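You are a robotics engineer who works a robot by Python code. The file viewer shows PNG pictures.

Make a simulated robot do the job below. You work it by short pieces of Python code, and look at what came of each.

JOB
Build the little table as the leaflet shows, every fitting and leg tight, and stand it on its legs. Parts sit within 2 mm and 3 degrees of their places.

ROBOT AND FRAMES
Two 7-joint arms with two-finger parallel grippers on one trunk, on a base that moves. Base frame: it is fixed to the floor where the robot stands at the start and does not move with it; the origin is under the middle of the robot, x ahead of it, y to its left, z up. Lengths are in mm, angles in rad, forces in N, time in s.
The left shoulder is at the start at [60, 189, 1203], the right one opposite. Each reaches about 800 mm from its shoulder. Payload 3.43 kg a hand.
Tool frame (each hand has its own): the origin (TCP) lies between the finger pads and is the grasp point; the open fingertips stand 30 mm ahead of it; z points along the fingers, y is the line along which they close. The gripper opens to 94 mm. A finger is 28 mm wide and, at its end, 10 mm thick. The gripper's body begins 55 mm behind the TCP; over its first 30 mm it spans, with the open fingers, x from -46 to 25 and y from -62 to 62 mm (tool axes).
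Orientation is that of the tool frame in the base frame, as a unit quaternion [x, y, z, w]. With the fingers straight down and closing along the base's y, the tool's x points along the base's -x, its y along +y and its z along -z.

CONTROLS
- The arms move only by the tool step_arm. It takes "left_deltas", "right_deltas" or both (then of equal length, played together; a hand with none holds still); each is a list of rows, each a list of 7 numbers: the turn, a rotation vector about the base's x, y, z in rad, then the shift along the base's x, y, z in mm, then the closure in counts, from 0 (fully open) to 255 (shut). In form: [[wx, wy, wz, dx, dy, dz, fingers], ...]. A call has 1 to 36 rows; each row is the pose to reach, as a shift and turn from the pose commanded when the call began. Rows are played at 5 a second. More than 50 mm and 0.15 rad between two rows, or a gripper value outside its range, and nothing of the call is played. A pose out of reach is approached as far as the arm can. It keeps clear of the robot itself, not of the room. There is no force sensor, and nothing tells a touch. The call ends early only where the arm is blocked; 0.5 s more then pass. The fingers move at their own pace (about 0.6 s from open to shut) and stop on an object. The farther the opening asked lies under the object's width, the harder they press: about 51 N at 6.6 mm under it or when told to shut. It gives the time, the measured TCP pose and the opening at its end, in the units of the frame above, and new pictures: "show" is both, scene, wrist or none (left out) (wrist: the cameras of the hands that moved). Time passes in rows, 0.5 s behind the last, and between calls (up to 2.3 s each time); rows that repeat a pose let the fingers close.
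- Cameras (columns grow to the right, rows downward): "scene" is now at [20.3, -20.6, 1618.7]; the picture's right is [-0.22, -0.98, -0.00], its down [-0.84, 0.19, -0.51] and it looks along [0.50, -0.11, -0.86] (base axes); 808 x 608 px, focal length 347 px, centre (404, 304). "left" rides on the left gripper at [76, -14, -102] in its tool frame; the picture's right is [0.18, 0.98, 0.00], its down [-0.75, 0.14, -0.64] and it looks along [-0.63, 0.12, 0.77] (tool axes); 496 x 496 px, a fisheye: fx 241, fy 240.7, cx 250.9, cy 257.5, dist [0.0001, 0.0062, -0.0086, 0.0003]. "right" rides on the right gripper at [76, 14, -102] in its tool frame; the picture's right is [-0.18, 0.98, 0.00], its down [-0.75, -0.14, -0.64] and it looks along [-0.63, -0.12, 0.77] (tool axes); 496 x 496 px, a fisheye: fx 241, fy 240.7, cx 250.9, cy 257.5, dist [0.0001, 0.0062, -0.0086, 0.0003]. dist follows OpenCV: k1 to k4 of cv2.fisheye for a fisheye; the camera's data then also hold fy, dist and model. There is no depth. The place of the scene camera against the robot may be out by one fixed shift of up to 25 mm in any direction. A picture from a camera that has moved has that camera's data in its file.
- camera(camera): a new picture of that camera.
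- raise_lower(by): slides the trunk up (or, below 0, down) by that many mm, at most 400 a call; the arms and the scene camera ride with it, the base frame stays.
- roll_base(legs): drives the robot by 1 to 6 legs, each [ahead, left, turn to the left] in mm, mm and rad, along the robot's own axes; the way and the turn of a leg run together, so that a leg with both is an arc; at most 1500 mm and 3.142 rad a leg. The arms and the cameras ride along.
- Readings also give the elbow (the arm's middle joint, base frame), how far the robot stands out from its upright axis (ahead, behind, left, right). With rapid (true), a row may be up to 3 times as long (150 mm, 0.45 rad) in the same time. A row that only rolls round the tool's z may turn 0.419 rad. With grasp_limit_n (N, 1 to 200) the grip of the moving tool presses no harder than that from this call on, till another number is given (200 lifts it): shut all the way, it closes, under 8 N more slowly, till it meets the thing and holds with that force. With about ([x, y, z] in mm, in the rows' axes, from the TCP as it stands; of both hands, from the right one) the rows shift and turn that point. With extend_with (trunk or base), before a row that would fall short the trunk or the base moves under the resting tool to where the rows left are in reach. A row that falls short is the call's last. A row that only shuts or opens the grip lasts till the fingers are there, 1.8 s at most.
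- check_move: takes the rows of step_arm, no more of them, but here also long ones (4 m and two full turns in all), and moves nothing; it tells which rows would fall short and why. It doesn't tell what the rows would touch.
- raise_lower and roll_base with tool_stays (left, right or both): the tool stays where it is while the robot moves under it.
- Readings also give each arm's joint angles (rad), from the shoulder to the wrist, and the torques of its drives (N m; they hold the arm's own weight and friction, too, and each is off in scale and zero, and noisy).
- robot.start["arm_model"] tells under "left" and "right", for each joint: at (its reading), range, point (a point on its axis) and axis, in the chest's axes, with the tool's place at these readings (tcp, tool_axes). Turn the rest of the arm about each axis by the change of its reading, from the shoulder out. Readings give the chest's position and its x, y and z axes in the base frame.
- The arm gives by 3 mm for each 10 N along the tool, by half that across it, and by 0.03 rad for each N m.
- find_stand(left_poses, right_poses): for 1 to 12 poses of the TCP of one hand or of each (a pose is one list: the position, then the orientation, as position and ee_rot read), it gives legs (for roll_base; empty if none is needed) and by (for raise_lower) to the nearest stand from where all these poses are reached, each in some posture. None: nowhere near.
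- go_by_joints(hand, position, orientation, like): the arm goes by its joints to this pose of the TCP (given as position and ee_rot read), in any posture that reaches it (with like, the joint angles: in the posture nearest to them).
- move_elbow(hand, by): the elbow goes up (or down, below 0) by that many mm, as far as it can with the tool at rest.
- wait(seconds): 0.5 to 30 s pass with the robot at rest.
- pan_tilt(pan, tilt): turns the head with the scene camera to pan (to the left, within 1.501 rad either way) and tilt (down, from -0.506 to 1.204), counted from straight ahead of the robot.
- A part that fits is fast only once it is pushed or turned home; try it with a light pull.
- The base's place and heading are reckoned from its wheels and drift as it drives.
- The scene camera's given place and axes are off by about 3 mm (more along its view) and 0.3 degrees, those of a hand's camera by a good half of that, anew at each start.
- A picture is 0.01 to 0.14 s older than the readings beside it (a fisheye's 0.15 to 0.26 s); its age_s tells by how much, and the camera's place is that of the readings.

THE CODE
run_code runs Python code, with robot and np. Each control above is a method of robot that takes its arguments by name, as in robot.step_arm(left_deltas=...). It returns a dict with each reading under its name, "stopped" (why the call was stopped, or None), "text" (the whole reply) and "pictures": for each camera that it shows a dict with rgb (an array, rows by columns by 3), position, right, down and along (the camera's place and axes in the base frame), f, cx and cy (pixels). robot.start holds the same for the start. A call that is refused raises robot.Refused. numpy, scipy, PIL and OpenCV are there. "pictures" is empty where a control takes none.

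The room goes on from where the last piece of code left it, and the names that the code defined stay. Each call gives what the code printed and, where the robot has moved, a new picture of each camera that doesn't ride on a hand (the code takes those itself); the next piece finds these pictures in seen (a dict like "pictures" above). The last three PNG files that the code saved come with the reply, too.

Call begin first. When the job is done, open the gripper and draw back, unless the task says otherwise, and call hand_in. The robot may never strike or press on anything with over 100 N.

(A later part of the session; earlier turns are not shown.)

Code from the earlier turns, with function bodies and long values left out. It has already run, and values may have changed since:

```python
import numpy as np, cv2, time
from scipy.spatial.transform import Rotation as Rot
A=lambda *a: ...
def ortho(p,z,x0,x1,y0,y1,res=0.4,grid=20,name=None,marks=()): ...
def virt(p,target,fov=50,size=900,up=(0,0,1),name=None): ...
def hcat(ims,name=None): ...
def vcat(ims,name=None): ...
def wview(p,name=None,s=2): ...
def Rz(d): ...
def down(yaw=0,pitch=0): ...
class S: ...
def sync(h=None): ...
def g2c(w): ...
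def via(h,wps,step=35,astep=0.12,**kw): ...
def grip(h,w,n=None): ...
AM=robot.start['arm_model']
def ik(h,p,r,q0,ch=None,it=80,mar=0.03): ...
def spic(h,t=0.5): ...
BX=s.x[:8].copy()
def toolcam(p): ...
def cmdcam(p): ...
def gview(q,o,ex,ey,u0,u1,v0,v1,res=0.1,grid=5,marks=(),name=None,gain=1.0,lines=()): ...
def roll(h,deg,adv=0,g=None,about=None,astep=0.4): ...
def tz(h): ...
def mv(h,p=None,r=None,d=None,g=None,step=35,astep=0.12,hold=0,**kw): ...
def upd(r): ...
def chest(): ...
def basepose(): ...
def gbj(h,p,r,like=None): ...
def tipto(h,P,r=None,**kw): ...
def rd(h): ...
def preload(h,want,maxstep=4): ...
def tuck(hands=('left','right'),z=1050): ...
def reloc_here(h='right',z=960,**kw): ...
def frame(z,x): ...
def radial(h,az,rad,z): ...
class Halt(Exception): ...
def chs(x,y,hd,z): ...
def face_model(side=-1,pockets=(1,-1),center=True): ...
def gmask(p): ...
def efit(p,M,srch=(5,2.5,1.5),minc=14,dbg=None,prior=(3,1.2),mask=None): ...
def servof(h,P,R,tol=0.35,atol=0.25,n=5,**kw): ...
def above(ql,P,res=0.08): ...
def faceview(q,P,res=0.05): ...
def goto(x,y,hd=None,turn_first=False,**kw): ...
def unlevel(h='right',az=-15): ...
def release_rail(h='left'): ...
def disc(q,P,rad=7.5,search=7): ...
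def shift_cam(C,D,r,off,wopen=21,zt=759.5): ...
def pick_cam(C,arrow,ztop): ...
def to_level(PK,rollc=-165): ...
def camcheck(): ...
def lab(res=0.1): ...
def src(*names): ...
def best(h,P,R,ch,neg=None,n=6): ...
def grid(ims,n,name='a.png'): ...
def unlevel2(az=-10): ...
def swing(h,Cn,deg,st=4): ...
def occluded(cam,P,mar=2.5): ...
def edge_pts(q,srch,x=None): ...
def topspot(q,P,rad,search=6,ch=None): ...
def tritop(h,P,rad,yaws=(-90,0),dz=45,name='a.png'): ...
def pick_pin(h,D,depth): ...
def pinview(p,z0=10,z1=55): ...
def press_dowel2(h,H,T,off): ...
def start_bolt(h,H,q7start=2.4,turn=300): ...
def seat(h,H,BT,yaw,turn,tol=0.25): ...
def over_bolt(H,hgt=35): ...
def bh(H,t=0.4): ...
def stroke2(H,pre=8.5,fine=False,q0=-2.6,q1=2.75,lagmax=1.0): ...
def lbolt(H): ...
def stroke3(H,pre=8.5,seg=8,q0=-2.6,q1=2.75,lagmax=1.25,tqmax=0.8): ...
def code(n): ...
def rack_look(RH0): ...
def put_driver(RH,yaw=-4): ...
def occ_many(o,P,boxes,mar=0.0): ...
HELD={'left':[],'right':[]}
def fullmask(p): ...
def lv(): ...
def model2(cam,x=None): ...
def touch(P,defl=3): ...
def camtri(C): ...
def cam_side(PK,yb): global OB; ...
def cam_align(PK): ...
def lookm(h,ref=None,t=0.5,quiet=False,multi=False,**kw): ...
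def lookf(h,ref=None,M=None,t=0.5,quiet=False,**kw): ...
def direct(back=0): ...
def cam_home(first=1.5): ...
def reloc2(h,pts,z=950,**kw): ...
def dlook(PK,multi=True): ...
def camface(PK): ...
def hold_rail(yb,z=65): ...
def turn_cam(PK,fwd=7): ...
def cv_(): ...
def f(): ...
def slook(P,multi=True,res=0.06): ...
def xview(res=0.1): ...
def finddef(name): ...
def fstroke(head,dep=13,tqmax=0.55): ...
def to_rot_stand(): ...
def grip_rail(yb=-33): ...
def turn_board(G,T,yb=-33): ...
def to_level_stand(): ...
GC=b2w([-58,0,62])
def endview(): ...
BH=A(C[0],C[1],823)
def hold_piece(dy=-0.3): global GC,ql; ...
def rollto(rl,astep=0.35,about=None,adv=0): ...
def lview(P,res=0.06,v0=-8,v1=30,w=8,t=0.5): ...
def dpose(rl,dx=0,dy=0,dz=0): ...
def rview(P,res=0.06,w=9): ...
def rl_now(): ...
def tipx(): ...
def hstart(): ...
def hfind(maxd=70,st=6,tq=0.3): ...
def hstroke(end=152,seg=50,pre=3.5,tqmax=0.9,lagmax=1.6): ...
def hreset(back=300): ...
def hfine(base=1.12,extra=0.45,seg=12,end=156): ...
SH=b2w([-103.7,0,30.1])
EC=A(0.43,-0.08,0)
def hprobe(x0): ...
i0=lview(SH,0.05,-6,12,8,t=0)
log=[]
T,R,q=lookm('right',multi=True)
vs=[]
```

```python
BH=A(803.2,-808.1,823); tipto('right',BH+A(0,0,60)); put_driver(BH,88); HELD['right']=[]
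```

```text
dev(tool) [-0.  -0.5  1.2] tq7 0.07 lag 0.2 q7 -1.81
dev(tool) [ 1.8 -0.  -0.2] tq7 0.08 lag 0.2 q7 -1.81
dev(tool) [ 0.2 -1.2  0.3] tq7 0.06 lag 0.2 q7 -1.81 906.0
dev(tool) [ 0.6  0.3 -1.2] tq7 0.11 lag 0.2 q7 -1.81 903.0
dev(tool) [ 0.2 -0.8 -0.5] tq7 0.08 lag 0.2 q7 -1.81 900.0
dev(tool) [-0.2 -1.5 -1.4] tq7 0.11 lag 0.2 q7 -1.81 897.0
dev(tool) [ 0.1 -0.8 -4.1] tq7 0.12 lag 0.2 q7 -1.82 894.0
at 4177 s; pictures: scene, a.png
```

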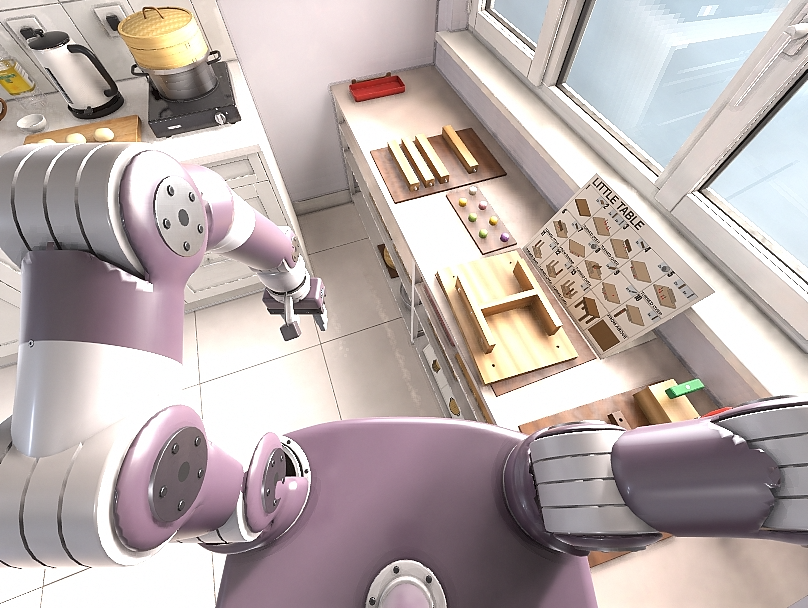

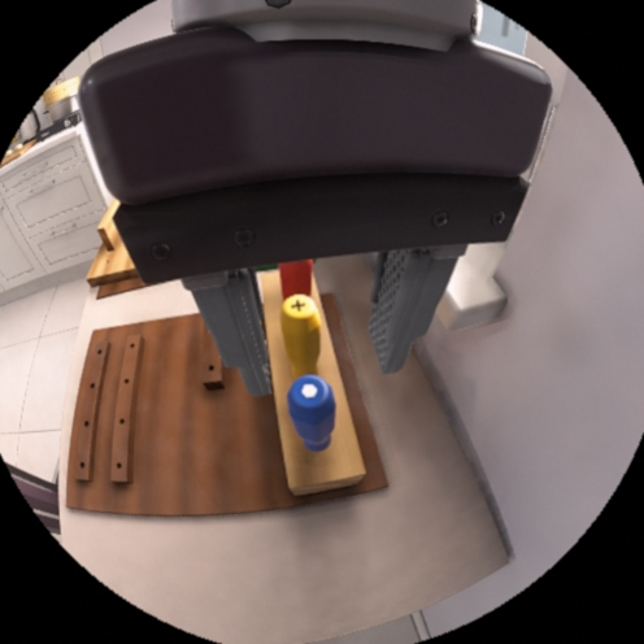

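```python
mv('right',[740,-790,1040]); via('right',[([680,-600,1050],down(40,0)),([560,-450,1050],down(60,0))]); tuck()
goto(70,-640); goto(70,-230,0,turn_first=True); goto(100,-230); vs=reloc_here('right',980)
ims=[]
for y in(-130,-330):
    mv('right',[660,y,940],down(0,45)); q=cmdcam(spic('right')); ims.append(virt(q,[800,y,830],75,900)['rgb'])
hcat(ims,'a.png'); mv('right',[560,-330,1000],down(0,0))
```

```text
base [  71.614 -638.628    1.254] chest [-225.1, -611.1, 1246.1]
base [  86.354 -239.726   -0.107] chest [-56.3, -249.9, 1245.6]
base [ 101.866 -226.036   -0.054] chest [-33.0, -244.1, 1246.1]
coarse [ 1.29 19.   -4.    0.  ]
[[-0.16  1.23 -1.89  0.02  3.   53.  ]
 [-0.16 -0.57 -0.12 -0.09  2.   50.  ]]
drift [18.84 -3.67 -1.01 -0.04] base [  82.597 -222.98    -0.054]
TEXT: ["right hand out of reach, approached as far as the arm can: row 5 (row 5: the arm can't take that pose from this posture; short by 15.0 mm and 0.105 rad)"]
right pos [ 599.438 -331.138  975.818] err [ 39.438  -1.138 -24.182] rerr(deg) [  0.4 -19.5   0.1] w 51.5 q [-0.26  0.99 -0.09  1.89 -1.33  0.06  1.52] tq [  0.7 -15.9  -6.1  -3.2  -0.3  -0.2   0. ] t 4203.6
Traceback (most recent call last):
  File "code316", line 6, in <module>
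    hcat(ims,'a.png'); mv('right',[560,-330,1000],down(0,0))
                       ~~^^^^^^^^^^^^^^^^^^^^^^^^^^^^^^^^^^^
  File "code49", line 11, in mv
    return play({h:ps},**kw)
  File "code89", line 6, in play
    if not ok and not soft: raise Halt('move failed')
                            ^^^^^^^^^^^^^^^^^^^^^^^^^
Halt: move failed
at 4204 s; pictures: scene, a.png
```

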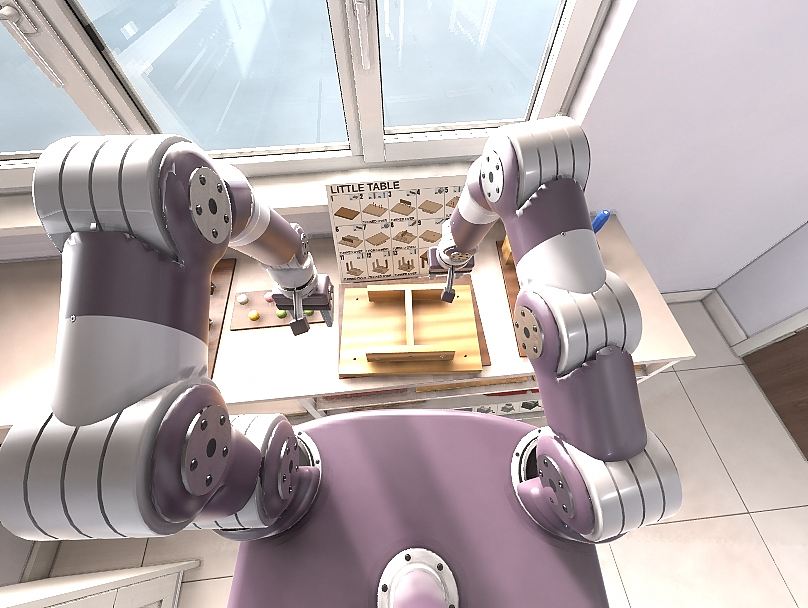

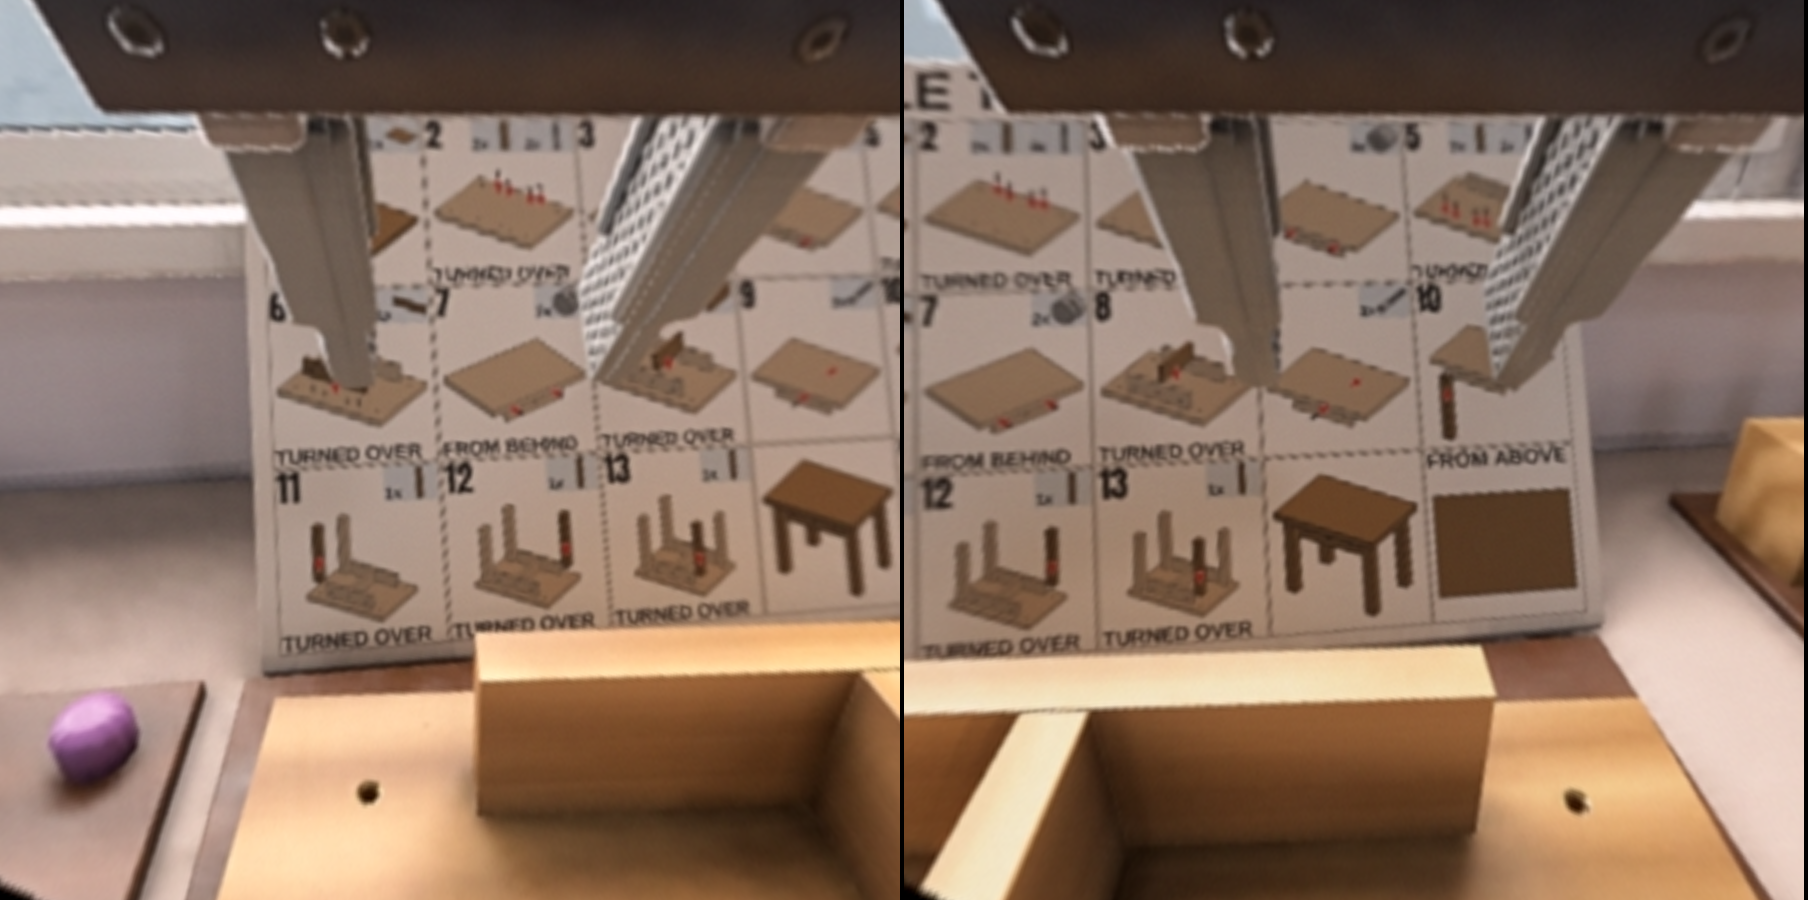

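```python
P,R=A(540,-340,1010),down(0,0)
q,e,a=ik('right',P,R,[-0.2,0.6,0.2,1.6,0,0.6,0]); print(q,e,a)
gbj('right',P,R,like=q); print(S.q['right'],S.pos['right'])
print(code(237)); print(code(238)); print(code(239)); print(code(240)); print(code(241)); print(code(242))
print(AM['right']['range'])
```

```text
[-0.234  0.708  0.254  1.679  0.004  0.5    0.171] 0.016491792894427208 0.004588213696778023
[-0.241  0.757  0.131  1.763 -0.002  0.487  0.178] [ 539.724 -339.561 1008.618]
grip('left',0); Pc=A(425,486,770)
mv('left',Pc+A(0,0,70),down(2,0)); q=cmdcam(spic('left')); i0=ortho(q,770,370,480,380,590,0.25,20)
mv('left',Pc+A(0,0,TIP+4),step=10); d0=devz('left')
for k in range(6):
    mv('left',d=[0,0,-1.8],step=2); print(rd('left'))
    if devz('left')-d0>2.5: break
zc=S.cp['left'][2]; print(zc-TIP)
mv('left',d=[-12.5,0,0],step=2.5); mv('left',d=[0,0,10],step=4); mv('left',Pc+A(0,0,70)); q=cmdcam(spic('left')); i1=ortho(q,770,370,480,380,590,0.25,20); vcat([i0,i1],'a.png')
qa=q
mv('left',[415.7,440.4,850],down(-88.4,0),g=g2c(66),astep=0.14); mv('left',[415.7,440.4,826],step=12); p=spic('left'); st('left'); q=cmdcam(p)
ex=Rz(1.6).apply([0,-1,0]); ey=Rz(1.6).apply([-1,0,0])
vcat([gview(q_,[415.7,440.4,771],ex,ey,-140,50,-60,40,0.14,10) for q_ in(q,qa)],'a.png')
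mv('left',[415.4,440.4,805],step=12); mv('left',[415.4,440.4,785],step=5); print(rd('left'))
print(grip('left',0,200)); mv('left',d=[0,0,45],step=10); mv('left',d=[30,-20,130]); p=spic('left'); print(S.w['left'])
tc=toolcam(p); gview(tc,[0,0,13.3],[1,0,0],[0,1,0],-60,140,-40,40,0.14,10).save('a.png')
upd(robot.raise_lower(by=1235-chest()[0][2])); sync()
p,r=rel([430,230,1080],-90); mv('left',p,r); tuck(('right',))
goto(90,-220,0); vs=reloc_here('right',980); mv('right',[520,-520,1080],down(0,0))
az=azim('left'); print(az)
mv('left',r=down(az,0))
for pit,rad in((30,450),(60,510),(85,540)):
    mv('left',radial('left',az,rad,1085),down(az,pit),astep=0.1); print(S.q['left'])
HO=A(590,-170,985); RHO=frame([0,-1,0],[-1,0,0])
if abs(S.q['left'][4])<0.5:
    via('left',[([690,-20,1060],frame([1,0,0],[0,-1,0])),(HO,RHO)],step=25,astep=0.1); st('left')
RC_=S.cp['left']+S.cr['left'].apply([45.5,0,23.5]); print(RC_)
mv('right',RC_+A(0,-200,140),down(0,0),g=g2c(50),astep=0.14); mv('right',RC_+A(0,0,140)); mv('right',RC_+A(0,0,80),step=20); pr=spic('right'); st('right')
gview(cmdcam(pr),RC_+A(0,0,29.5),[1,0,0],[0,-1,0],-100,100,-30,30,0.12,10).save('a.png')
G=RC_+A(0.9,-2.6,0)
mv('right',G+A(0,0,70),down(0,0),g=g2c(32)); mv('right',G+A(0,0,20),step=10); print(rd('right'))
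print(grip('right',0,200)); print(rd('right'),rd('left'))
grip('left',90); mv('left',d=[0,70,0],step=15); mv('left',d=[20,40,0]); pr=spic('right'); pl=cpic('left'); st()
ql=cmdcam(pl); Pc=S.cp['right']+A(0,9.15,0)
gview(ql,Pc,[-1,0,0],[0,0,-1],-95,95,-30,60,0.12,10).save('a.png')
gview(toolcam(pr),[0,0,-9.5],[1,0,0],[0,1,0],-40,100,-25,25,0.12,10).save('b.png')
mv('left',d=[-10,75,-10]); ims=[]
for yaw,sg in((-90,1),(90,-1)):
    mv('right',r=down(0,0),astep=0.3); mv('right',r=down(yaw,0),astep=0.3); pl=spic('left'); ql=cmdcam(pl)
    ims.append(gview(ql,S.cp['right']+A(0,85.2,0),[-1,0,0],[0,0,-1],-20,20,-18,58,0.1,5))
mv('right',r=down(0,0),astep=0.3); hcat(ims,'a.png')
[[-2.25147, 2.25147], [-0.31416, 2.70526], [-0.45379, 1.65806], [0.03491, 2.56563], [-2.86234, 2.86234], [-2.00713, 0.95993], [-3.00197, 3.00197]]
at 4206 s; pictures: scene
```

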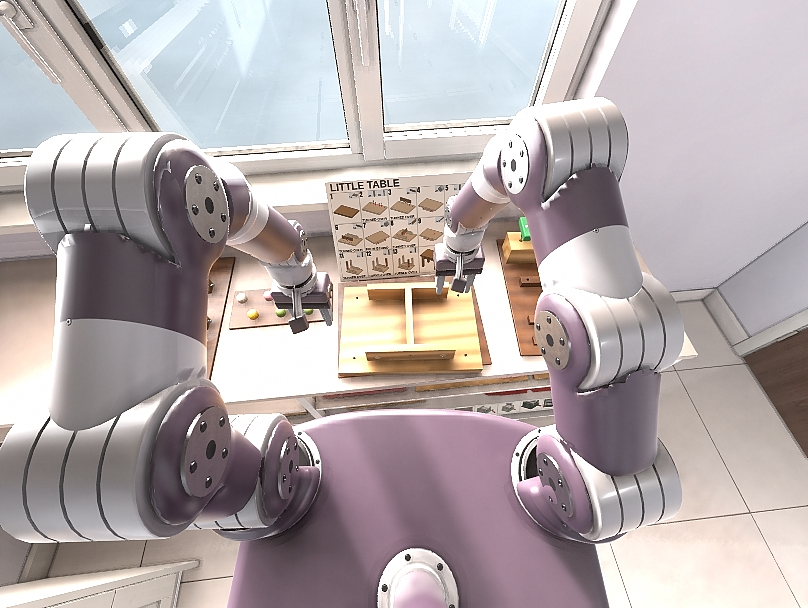

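```python
tuck(); goto(100,220,0); upd(robot.raise_lower(by=1180-chest()[0][2])); sync()
print([l for l in S.last['text'].split('\n') if 'trunk' in l])
mv('left',[560,450,930],down(0,0),g=g2c(70)); A1=cmdcam(spic('left')); 
mv('left',[520,400,900],down(90,0),astep=0.14); A2=cmdcam(spic('left')); print(S.q['left'])
hcat([ortho(A1,787,430,790,280,640,0.4,20),ortho(A2,787,430,790,280,640,0.4,20)],'a.png')
```

```text
base [100.612 212.334  -0.004] chest [157.2, 145.9, 1251.5]
['trunk travel left (down, up): [-750.0, 240.0]']
[ 0.01   0.36   0.929  1.438 -0.009  0.417  1.576]
at 4218 s; pictures: scene, a.png
```

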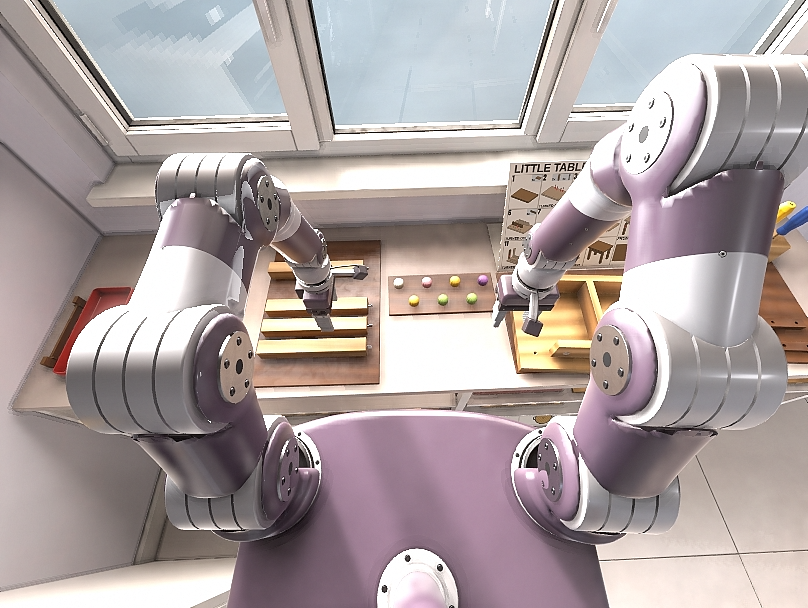

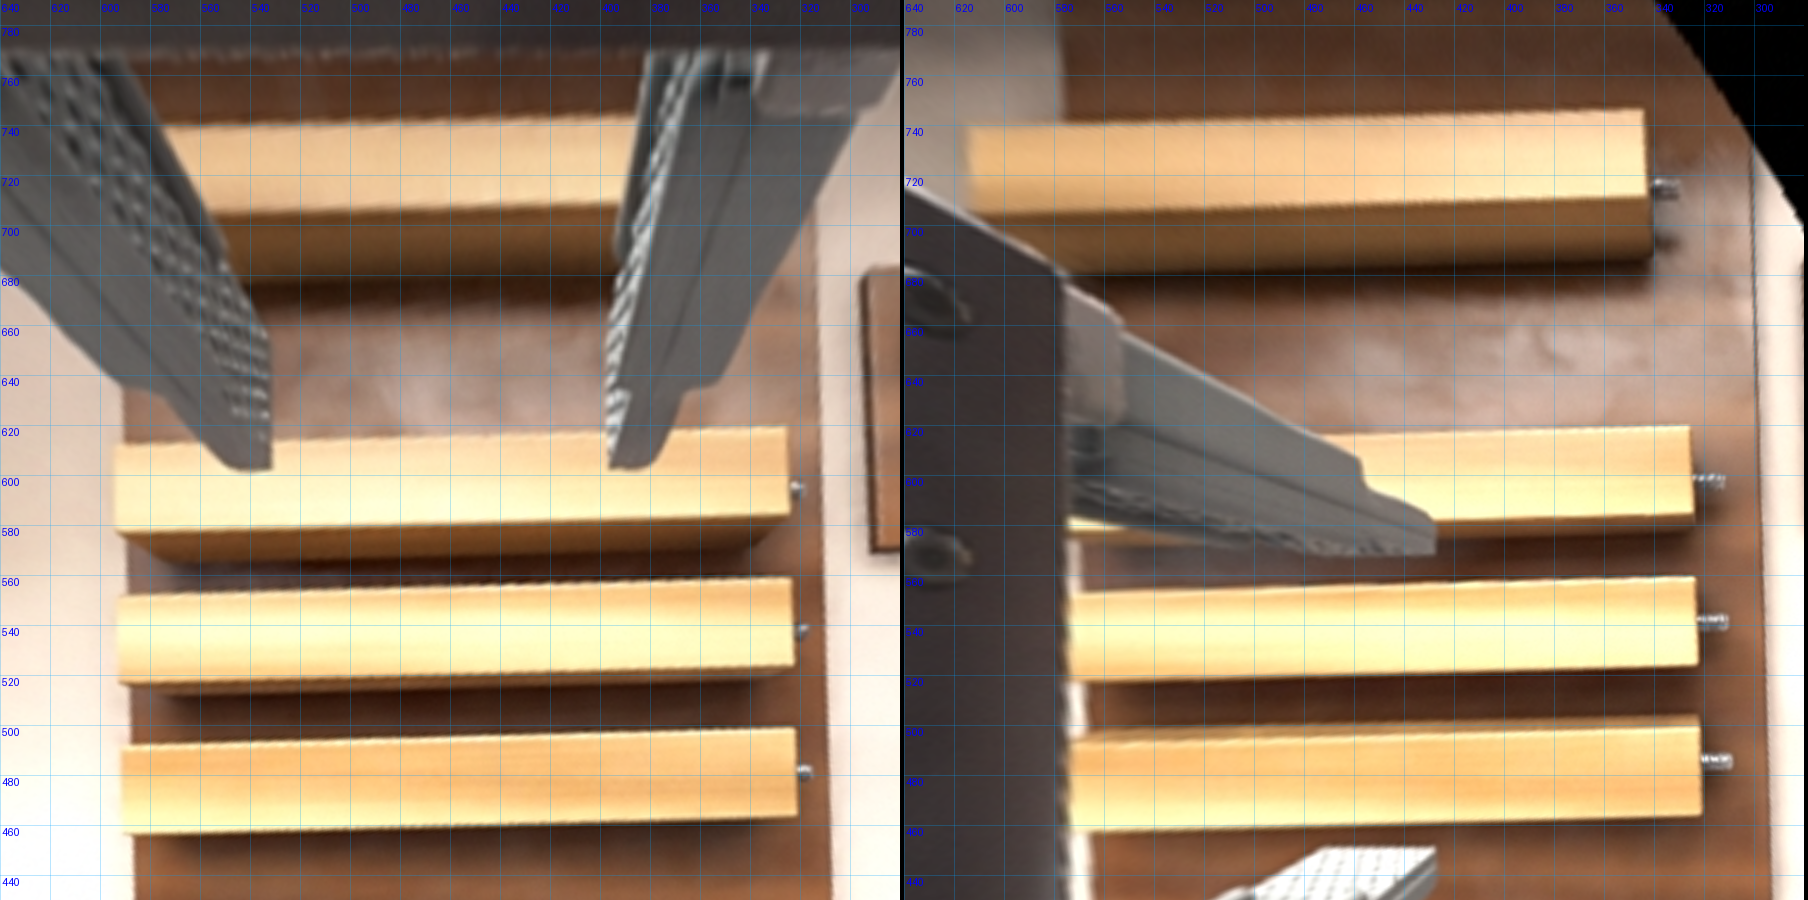

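```python
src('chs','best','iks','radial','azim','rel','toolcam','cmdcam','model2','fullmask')
lo,hi=A(AM['left']['range']).T
def marg(h,q): 
    lo,hi=A(AM[h]['range']).T; return np.minimum(q-lo,hi-q)
for cz in(1230,1300,1370):
    ch=chs(100,212,0,cz)
    for az in(-45,-60,-90):
        for P in((560,260,960),(600,280,960)):
            q,e,a=ik('left',P,frame(Rz(az).apply([1,0,0]),[0,0,-1]),[0,1,0.5,1,0,-1.2,0],ch); print(cz,az,P,q.round(2),round(e,1),round(marg('left',q).min(),2))
    for z in(1100,1180):
        q,e,a=ik('right',(560,260,z),down(0,0),[0.5,0.7,0.3,1.3,0,0.7,0],ch); print('   right',z,q.round(2),round(e,1),round(a,1),round(marg('right',q).min(),2))
```

```text
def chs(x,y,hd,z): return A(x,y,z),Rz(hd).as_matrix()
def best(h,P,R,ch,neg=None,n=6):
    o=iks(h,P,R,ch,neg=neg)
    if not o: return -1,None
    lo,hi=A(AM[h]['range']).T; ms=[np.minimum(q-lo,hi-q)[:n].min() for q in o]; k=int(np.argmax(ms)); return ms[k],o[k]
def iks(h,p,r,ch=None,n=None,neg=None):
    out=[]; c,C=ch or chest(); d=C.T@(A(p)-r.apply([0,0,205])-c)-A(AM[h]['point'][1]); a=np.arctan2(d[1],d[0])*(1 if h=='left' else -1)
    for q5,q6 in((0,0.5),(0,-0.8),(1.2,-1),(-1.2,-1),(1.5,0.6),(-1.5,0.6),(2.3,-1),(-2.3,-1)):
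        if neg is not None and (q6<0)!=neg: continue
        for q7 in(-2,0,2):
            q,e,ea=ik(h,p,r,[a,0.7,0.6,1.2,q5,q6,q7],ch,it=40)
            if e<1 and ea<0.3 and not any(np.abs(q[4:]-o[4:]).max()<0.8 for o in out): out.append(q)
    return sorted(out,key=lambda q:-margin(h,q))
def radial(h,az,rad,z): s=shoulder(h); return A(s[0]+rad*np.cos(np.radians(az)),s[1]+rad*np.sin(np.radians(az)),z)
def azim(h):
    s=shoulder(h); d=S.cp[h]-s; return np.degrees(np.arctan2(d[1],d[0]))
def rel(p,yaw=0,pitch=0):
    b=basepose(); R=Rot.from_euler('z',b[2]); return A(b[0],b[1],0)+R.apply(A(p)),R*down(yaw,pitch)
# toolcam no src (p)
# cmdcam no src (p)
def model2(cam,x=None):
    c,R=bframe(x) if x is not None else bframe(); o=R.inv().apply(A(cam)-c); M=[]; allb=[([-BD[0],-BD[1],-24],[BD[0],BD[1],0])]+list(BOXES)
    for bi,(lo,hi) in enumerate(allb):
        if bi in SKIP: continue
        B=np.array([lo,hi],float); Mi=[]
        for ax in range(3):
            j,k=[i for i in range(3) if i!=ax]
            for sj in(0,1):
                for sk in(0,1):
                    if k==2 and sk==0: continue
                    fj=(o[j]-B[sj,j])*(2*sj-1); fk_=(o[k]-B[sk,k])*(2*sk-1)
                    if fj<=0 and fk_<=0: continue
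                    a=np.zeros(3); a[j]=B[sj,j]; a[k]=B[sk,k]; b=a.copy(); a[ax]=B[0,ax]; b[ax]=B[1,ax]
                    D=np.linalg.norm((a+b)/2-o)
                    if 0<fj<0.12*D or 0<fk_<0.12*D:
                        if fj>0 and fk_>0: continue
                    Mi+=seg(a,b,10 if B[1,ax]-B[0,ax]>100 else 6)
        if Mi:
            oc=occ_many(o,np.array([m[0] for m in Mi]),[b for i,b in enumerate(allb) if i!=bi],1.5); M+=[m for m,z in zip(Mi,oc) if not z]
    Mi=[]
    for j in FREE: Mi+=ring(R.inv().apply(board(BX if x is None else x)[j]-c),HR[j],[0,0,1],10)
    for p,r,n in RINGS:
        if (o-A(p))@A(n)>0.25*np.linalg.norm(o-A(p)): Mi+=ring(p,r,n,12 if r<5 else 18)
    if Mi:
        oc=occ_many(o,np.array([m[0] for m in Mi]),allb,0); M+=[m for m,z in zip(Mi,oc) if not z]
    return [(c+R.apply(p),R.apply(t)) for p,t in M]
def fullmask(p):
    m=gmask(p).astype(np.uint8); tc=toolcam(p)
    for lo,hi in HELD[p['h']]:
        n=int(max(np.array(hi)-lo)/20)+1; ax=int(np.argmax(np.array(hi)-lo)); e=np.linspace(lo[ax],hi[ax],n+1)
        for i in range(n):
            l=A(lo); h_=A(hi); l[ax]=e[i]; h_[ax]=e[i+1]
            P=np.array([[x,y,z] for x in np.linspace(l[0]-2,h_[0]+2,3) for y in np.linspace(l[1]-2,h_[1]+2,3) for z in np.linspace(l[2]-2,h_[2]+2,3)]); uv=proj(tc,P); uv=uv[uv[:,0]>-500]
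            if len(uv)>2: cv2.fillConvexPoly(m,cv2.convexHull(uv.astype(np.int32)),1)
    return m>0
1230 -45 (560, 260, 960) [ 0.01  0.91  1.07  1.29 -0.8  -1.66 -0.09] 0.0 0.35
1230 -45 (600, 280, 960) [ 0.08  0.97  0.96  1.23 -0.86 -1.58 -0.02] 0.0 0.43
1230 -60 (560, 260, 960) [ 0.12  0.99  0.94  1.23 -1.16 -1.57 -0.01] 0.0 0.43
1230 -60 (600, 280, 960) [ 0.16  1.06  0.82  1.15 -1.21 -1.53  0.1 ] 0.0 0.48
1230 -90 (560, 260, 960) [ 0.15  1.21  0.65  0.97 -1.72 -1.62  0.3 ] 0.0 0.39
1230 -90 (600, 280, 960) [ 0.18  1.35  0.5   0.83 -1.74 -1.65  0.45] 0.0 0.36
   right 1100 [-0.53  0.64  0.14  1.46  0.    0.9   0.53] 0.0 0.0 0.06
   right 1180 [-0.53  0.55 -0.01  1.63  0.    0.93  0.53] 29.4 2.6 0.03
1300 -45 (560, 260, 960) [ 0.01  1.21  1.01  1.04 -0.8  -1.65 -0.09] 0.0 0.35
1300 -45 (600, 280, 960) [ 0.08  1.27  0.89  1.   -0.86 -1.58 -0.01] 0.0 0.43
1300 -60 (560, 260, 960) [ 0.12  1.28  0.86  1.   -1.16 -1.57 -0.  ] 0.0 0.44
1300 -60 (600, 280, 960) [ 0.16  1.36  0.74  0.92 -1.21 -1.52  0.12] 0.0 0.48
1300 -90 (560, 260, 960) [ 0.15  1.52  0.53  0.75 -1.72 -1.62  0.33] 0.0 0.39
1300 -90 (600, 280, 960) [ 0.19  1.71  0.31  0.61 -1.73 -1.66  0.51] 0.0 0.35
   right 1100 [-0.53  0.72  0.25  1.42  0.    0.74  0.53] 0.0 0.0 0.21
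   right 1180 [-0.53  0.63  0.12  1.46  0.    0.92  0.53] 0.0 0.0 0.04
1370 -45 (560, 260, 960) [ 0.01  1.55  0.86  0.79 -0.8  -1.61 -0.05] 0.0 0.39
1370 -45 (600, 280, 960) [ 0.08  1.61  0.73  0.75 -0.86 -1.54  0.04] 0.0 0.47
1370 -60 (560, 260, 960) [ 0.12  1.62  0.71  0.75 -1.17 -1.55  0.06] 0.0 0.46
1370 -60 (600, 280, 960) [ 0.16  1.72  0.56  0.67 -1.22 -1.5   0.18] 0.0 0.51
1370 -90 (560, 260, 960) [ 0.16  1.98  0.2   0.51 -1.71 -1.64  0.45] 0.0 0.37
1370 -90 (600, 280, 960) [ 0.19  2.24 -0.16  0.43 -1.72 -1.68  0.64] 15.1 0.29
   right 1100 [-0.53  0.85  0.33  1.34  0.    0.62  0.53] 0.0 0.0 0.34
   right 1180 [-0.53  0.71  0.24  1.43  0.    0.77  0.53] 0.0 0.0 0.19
at 4218 s; pictures: none, as the robot has not moved
```

```python
def leg_over(E,yaw,dz=75):
    """E: centre of the top face's stud-end edge"""
    d=Rz(yaw).apply([1,0,0]); G=A(E[0],E[1],787)+d*120
    mv('left',G+A(0,0,dz+40),down(yaw,0),g=g2c(52),astep=0.14); mv('left',G+A(0,0,dz)); q=cmdcam(spic('left'))
    ex=-d; ey=Rz(-90).apply(ex)
    gview(q,G,ex,ey,-60,145,-45,45,0.125,10).save('a.png'); S.leg=(G,ex,ey,yaw); return q
q=leg_over(A(481.3,321.7),91.45); print(S.q['left'])
```

```text
[ 0.14   0.365  1.03   1.501 -0.002  0.243  1.468]
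at 4220 s; pictures: scene, a.png
```

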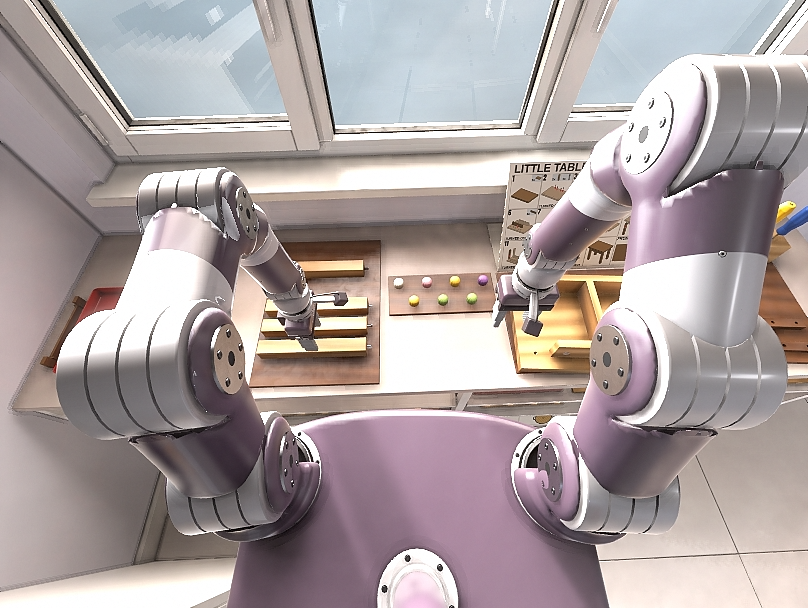

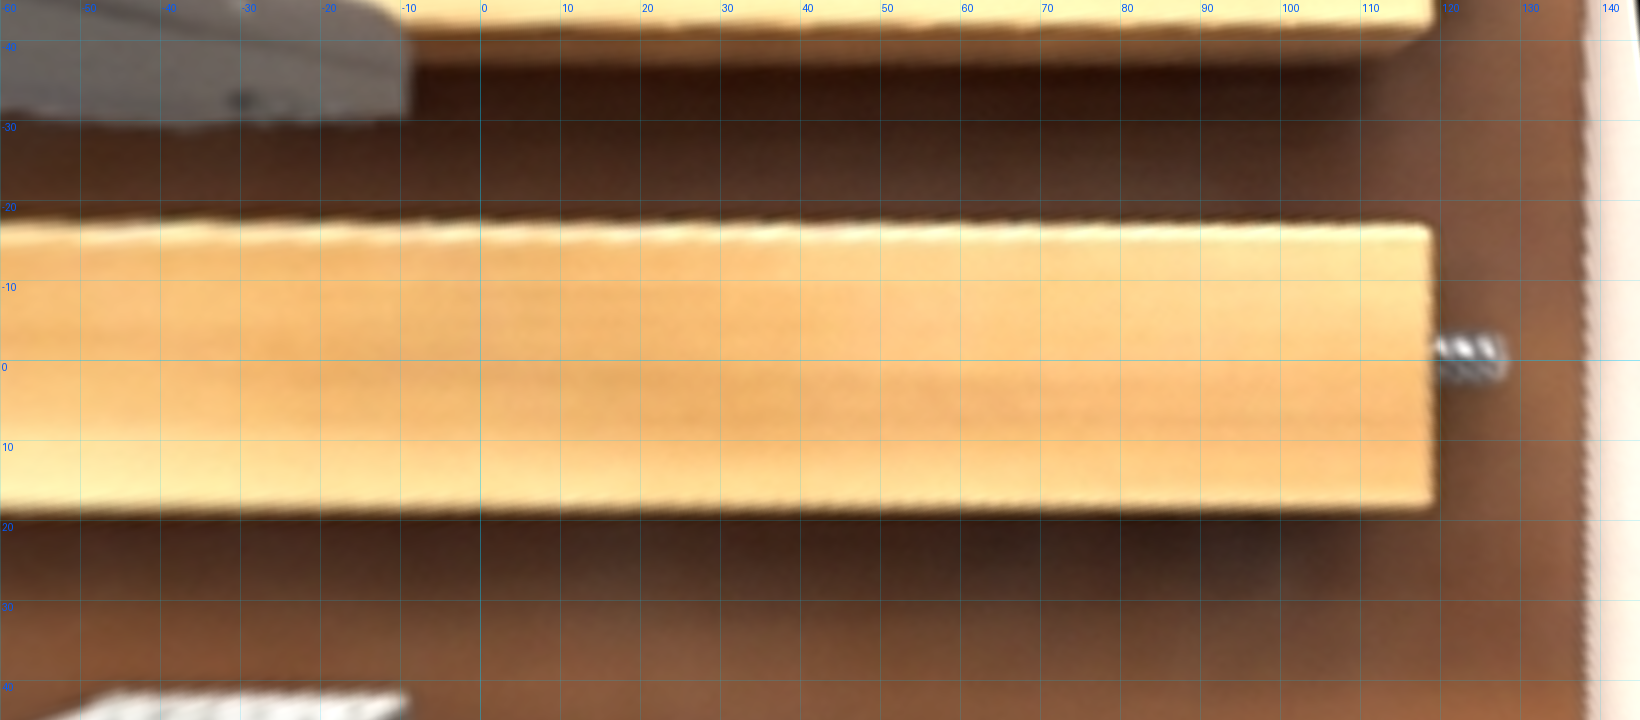

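```python
def leg_pick(du,dv):
    G,ex,ey,yaw=S.leg; G=G+ex*du+ey*dv
    mv('left',A(G[0],G[1],825),g=g2c(50),step=15); mv('left',A(G[0],G[1],783.5),step=6); print(rd('left'))
    w=grip('left',0,200); print('w',w,rd('left')); mv('left',d=[0,0,45],step=10); mv('left',d=[0,0,110]); print(S.w['left'])
    if w<30: raise Halt('missed')
leg_pick(-0.8,0.7); p=spic('left'); tc=toolcam(p)
gview(tc,[0,0,-3.5],[1,0,0],[0,1,0],-20,145,-30,30,0.12,10).save('a.png')
upd(robot.raise_lower(by=1310-chest()[0][2])); sync(); print(S.cp)
```

```text
dev(tool) [ 0.1 -0.2 -0.5] tq7 0.07 lag 0.0 q7 1.46
w 40.0 dev(tool) [ 0.1  0.1 -0.8] tq7 0.13 lag 0.0 q7 1.47
40.0
{'left': array([ 477.75 ,  443.641, 1070.218]), 'right': array([ 458.685,    9.668, 1110.118])}
at 4229 s; pictures: scene, a.png
```

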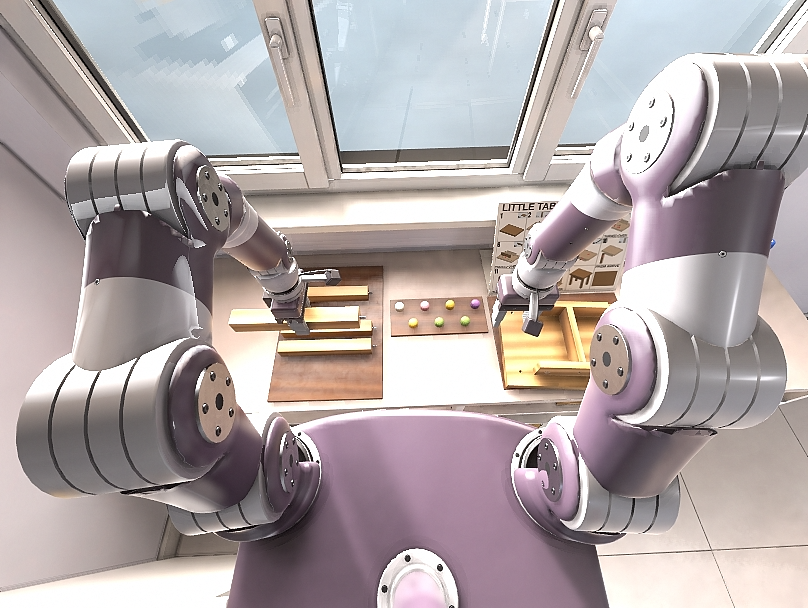

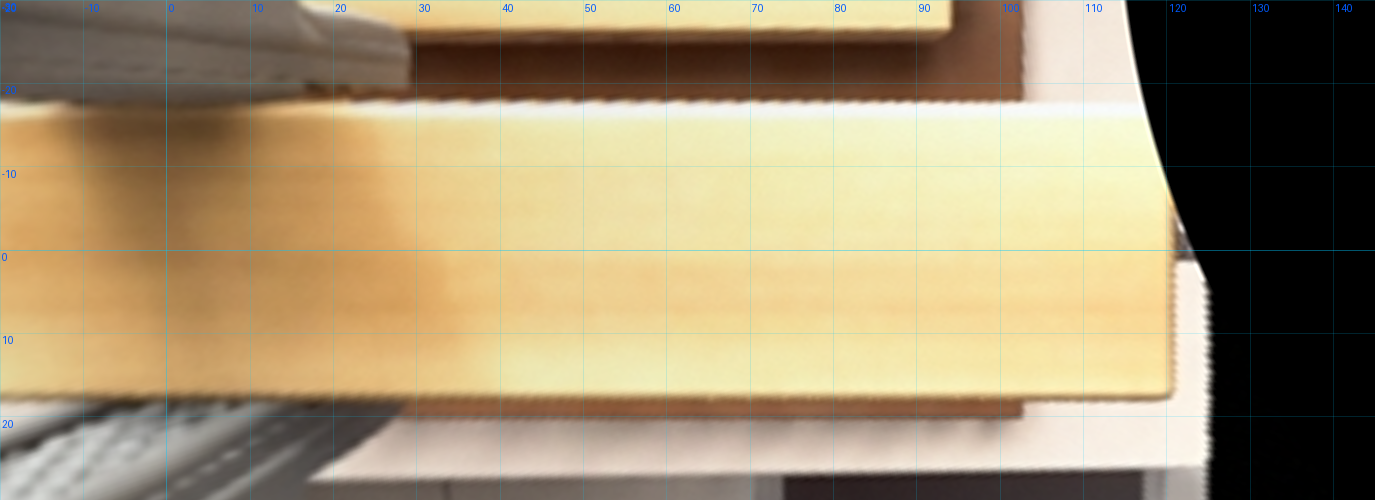

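```python
print(S.g,S.w); p=spic('left'); print(S.w); 
mv('right',[520,130,1120],down(90,40),astep=0.14); pr=spic('right'); q=cmdcam(pr)
hcat([wview(p,s=1.8),virt(q,S.cp['left'],35,890)['rgb']],'a.png')
```

```text
{'left': 255.0, 'right': 113.93617021276596} {'left': 40.0, 'right': 51.5}
{'left': 40.0, 'right': 51.5}
at 4233 s; pictures: scene, a.png
```

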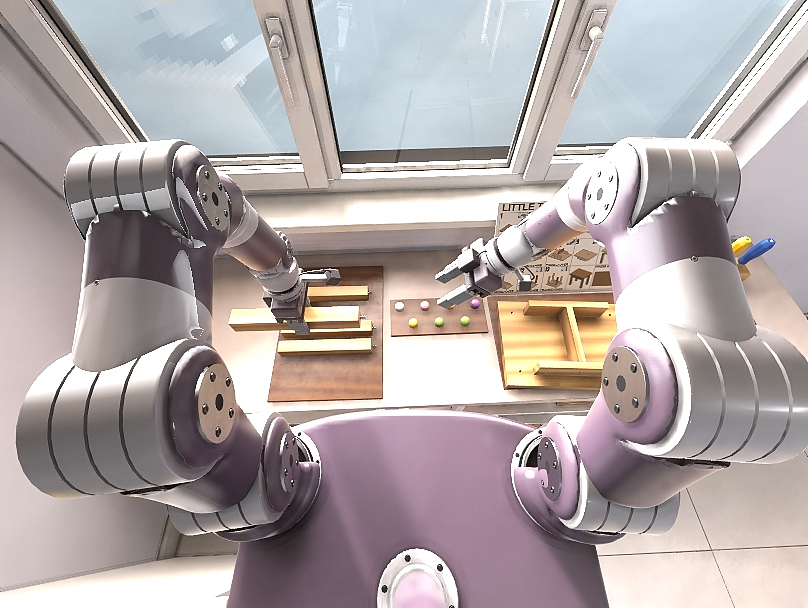

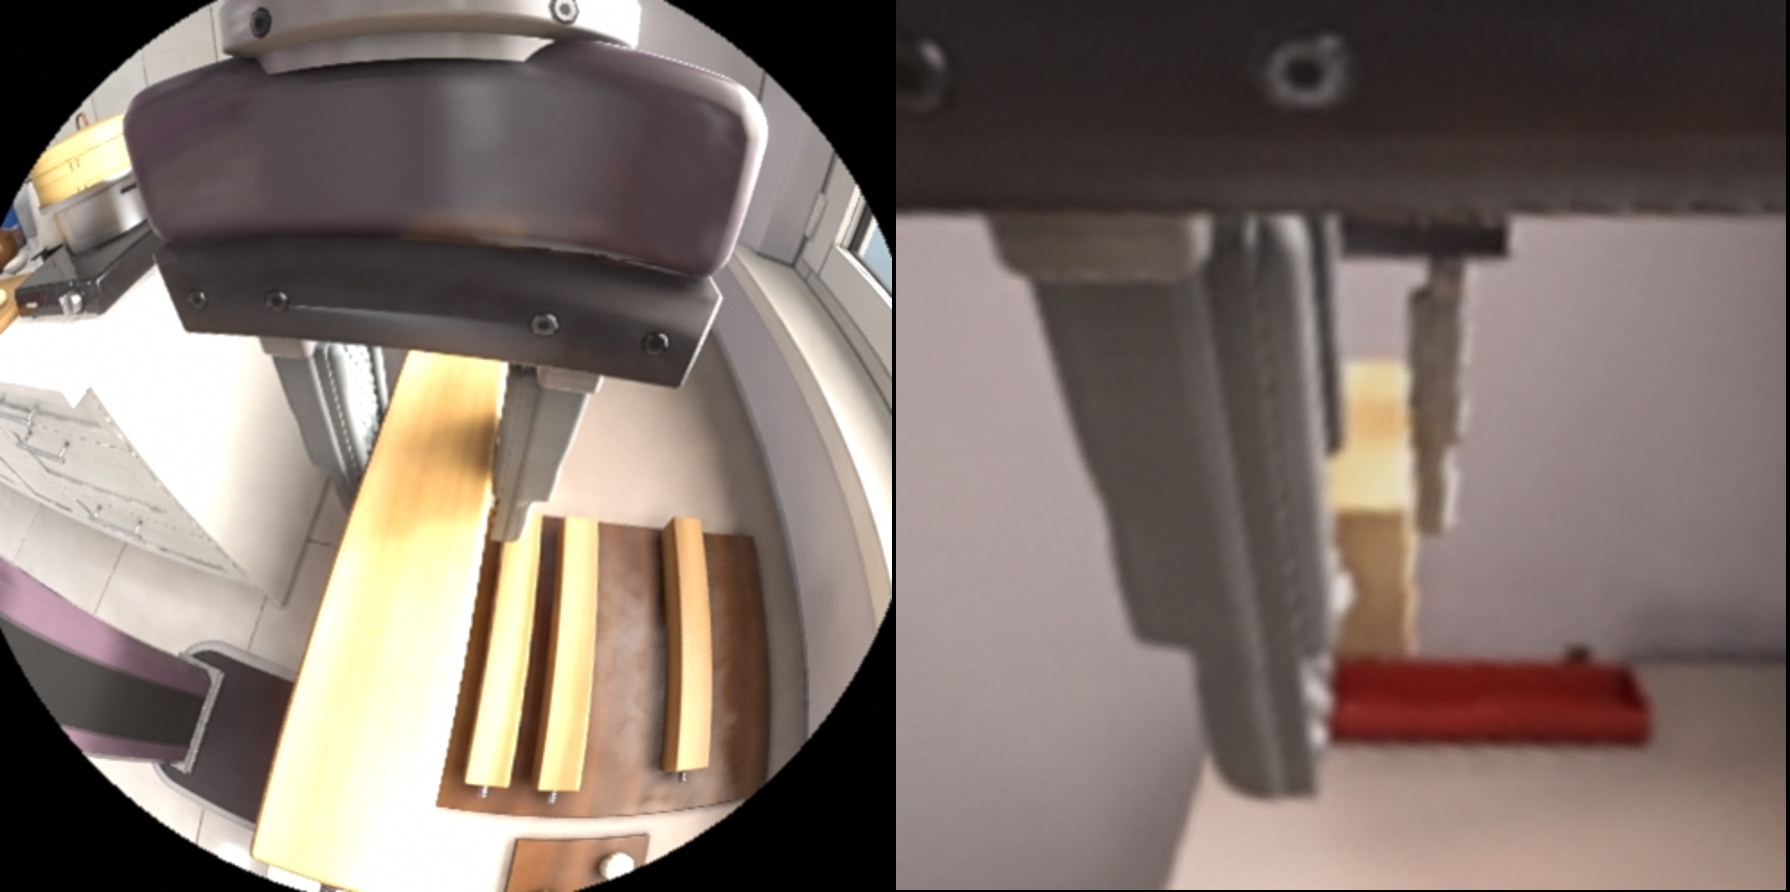

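```python
mv('right',[460,20,1160],down(20,0),astep=0.14)
def leg_upright():
    az=-10
    mv('left',radial('left',az,380,1080),down(az,0),astep=0.14)
    for pit,rad,z in((25,410,1070),(50,450,1040),(75,480,1010)):
        mv('left',radial('left',az,rad,z),down(az,pit),astep=0.1); print(S.q['left'].round(2))
    b=basepose(); Rb=Rot.from_euler('z',b[2]); LA=A(b[0],b[1],0)+Rb.apply([470,55,965]); R=Rb*frame(Rz(-45).apply([1,0,0]),[0,0,-1])
    mv('left',LA-R.apply([0,0,14]),R,step=20,astep=0.1); print(S.q['left'].round(2)); S.LA=LA; S.Rb=Rb
    return LA
LA=leg_upright(); LT=LA+A(0,0,149.5)
mv('right',LT+A(-60,-120,75),S.Rb*down(45,0),g=g2c(66),astep=0.14); mv('right',LT+A(0,0,62),step=20); print(S.q['right'].round(2))
q=cmdcam(spic('right')); ex=S.cr['right'].apply([0,-1,0]); ey=S.cr['right'].apply([1,0,0])
hcat([gview(q,LT,ex,ey,-35,35,-35,35,0.09,5),wview(spic('left'),s=1.57)],'a.png')
```

```text
[-0.17  0.13  1.08  1.52 -0.01 -0.02  0.01]
[-0.16  0.27  1.26  1.4  -0.01 -0.66  0.  ]
[-0.17  0.65  1.38  1.03  0.   -1.22 -0.  ]
[ 0.09  1.09  1.33  0.72 -0.87 -1.56  0.  ]
[-0.55  0.65  0.19  1.37 -0.    0.93 -0.24]
at 4249 s; pictures: scene, a.png
```

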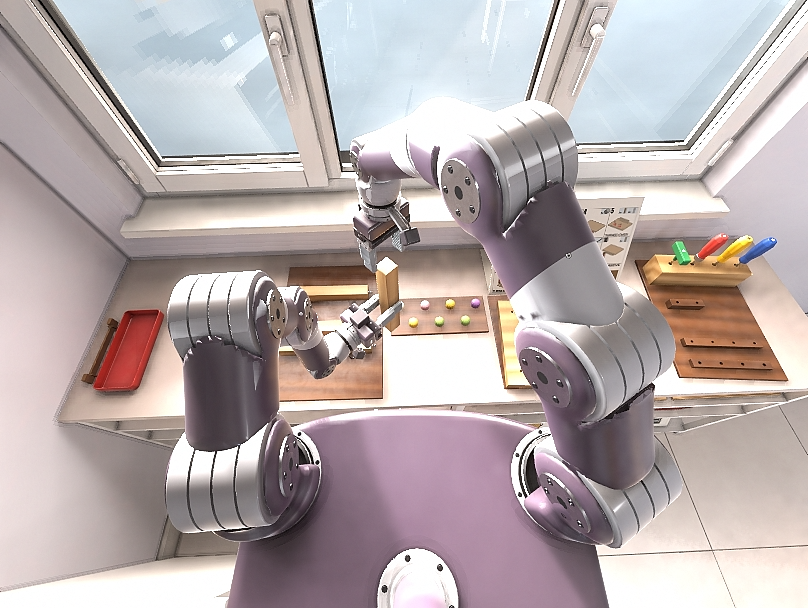

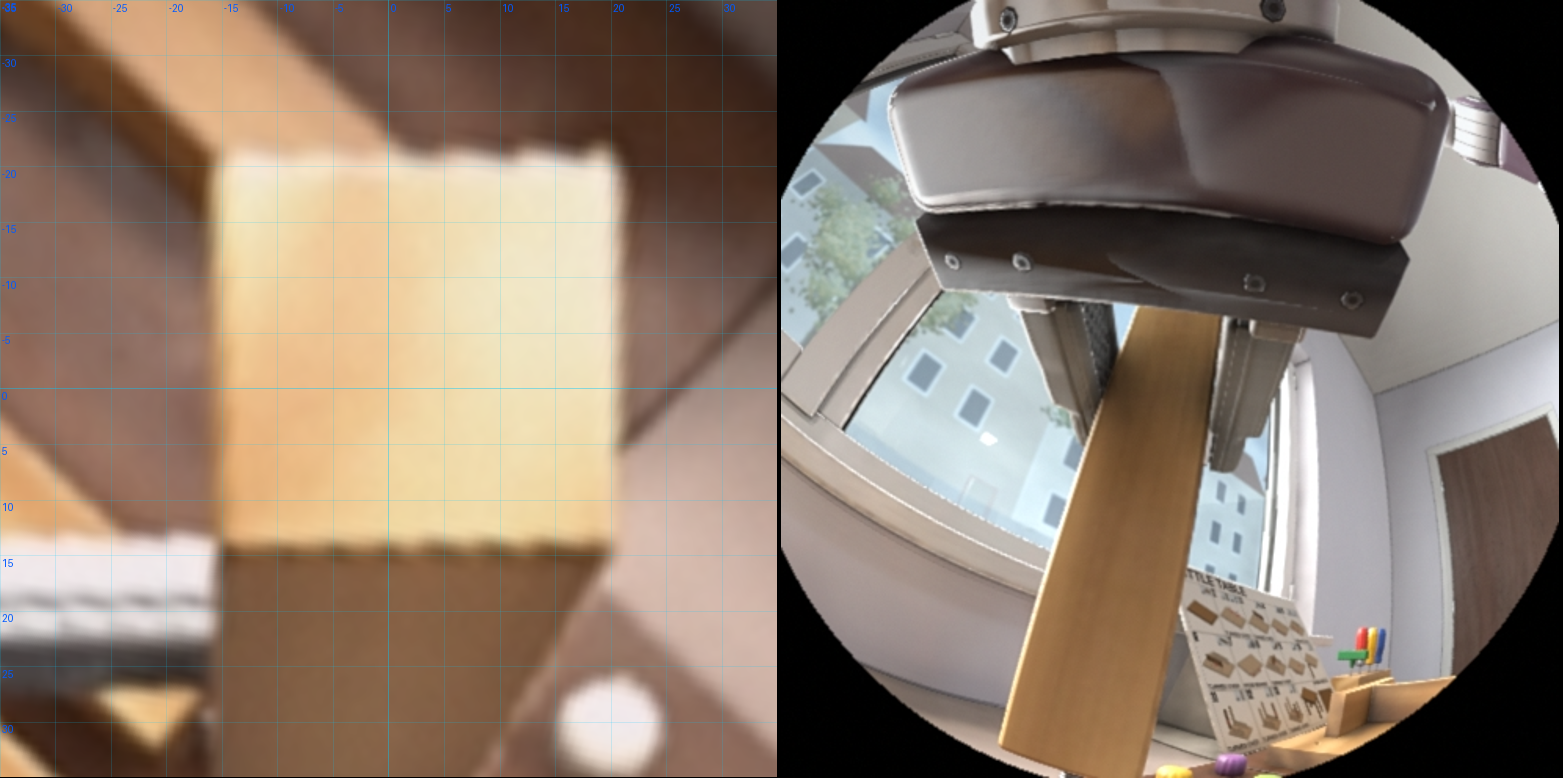

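```python
def topview(P,name=None):
    q=cmdcam(spic('right')); return gview(q,P,S.Rb.apply(Rz(45).apply([0,-1,0])),S.Rb.apply(Rz(45).apply([-1,0,0])),-30,30,-30,30,0.09,5)
i0=topview(LT); roll('right',90,astep=0.3); i1=topview(LT); roll('right',-90,astep=0.3); hcat([i0,i1],'a.png')
```

```text
at 4254 s; pictures: scene, a.png
```

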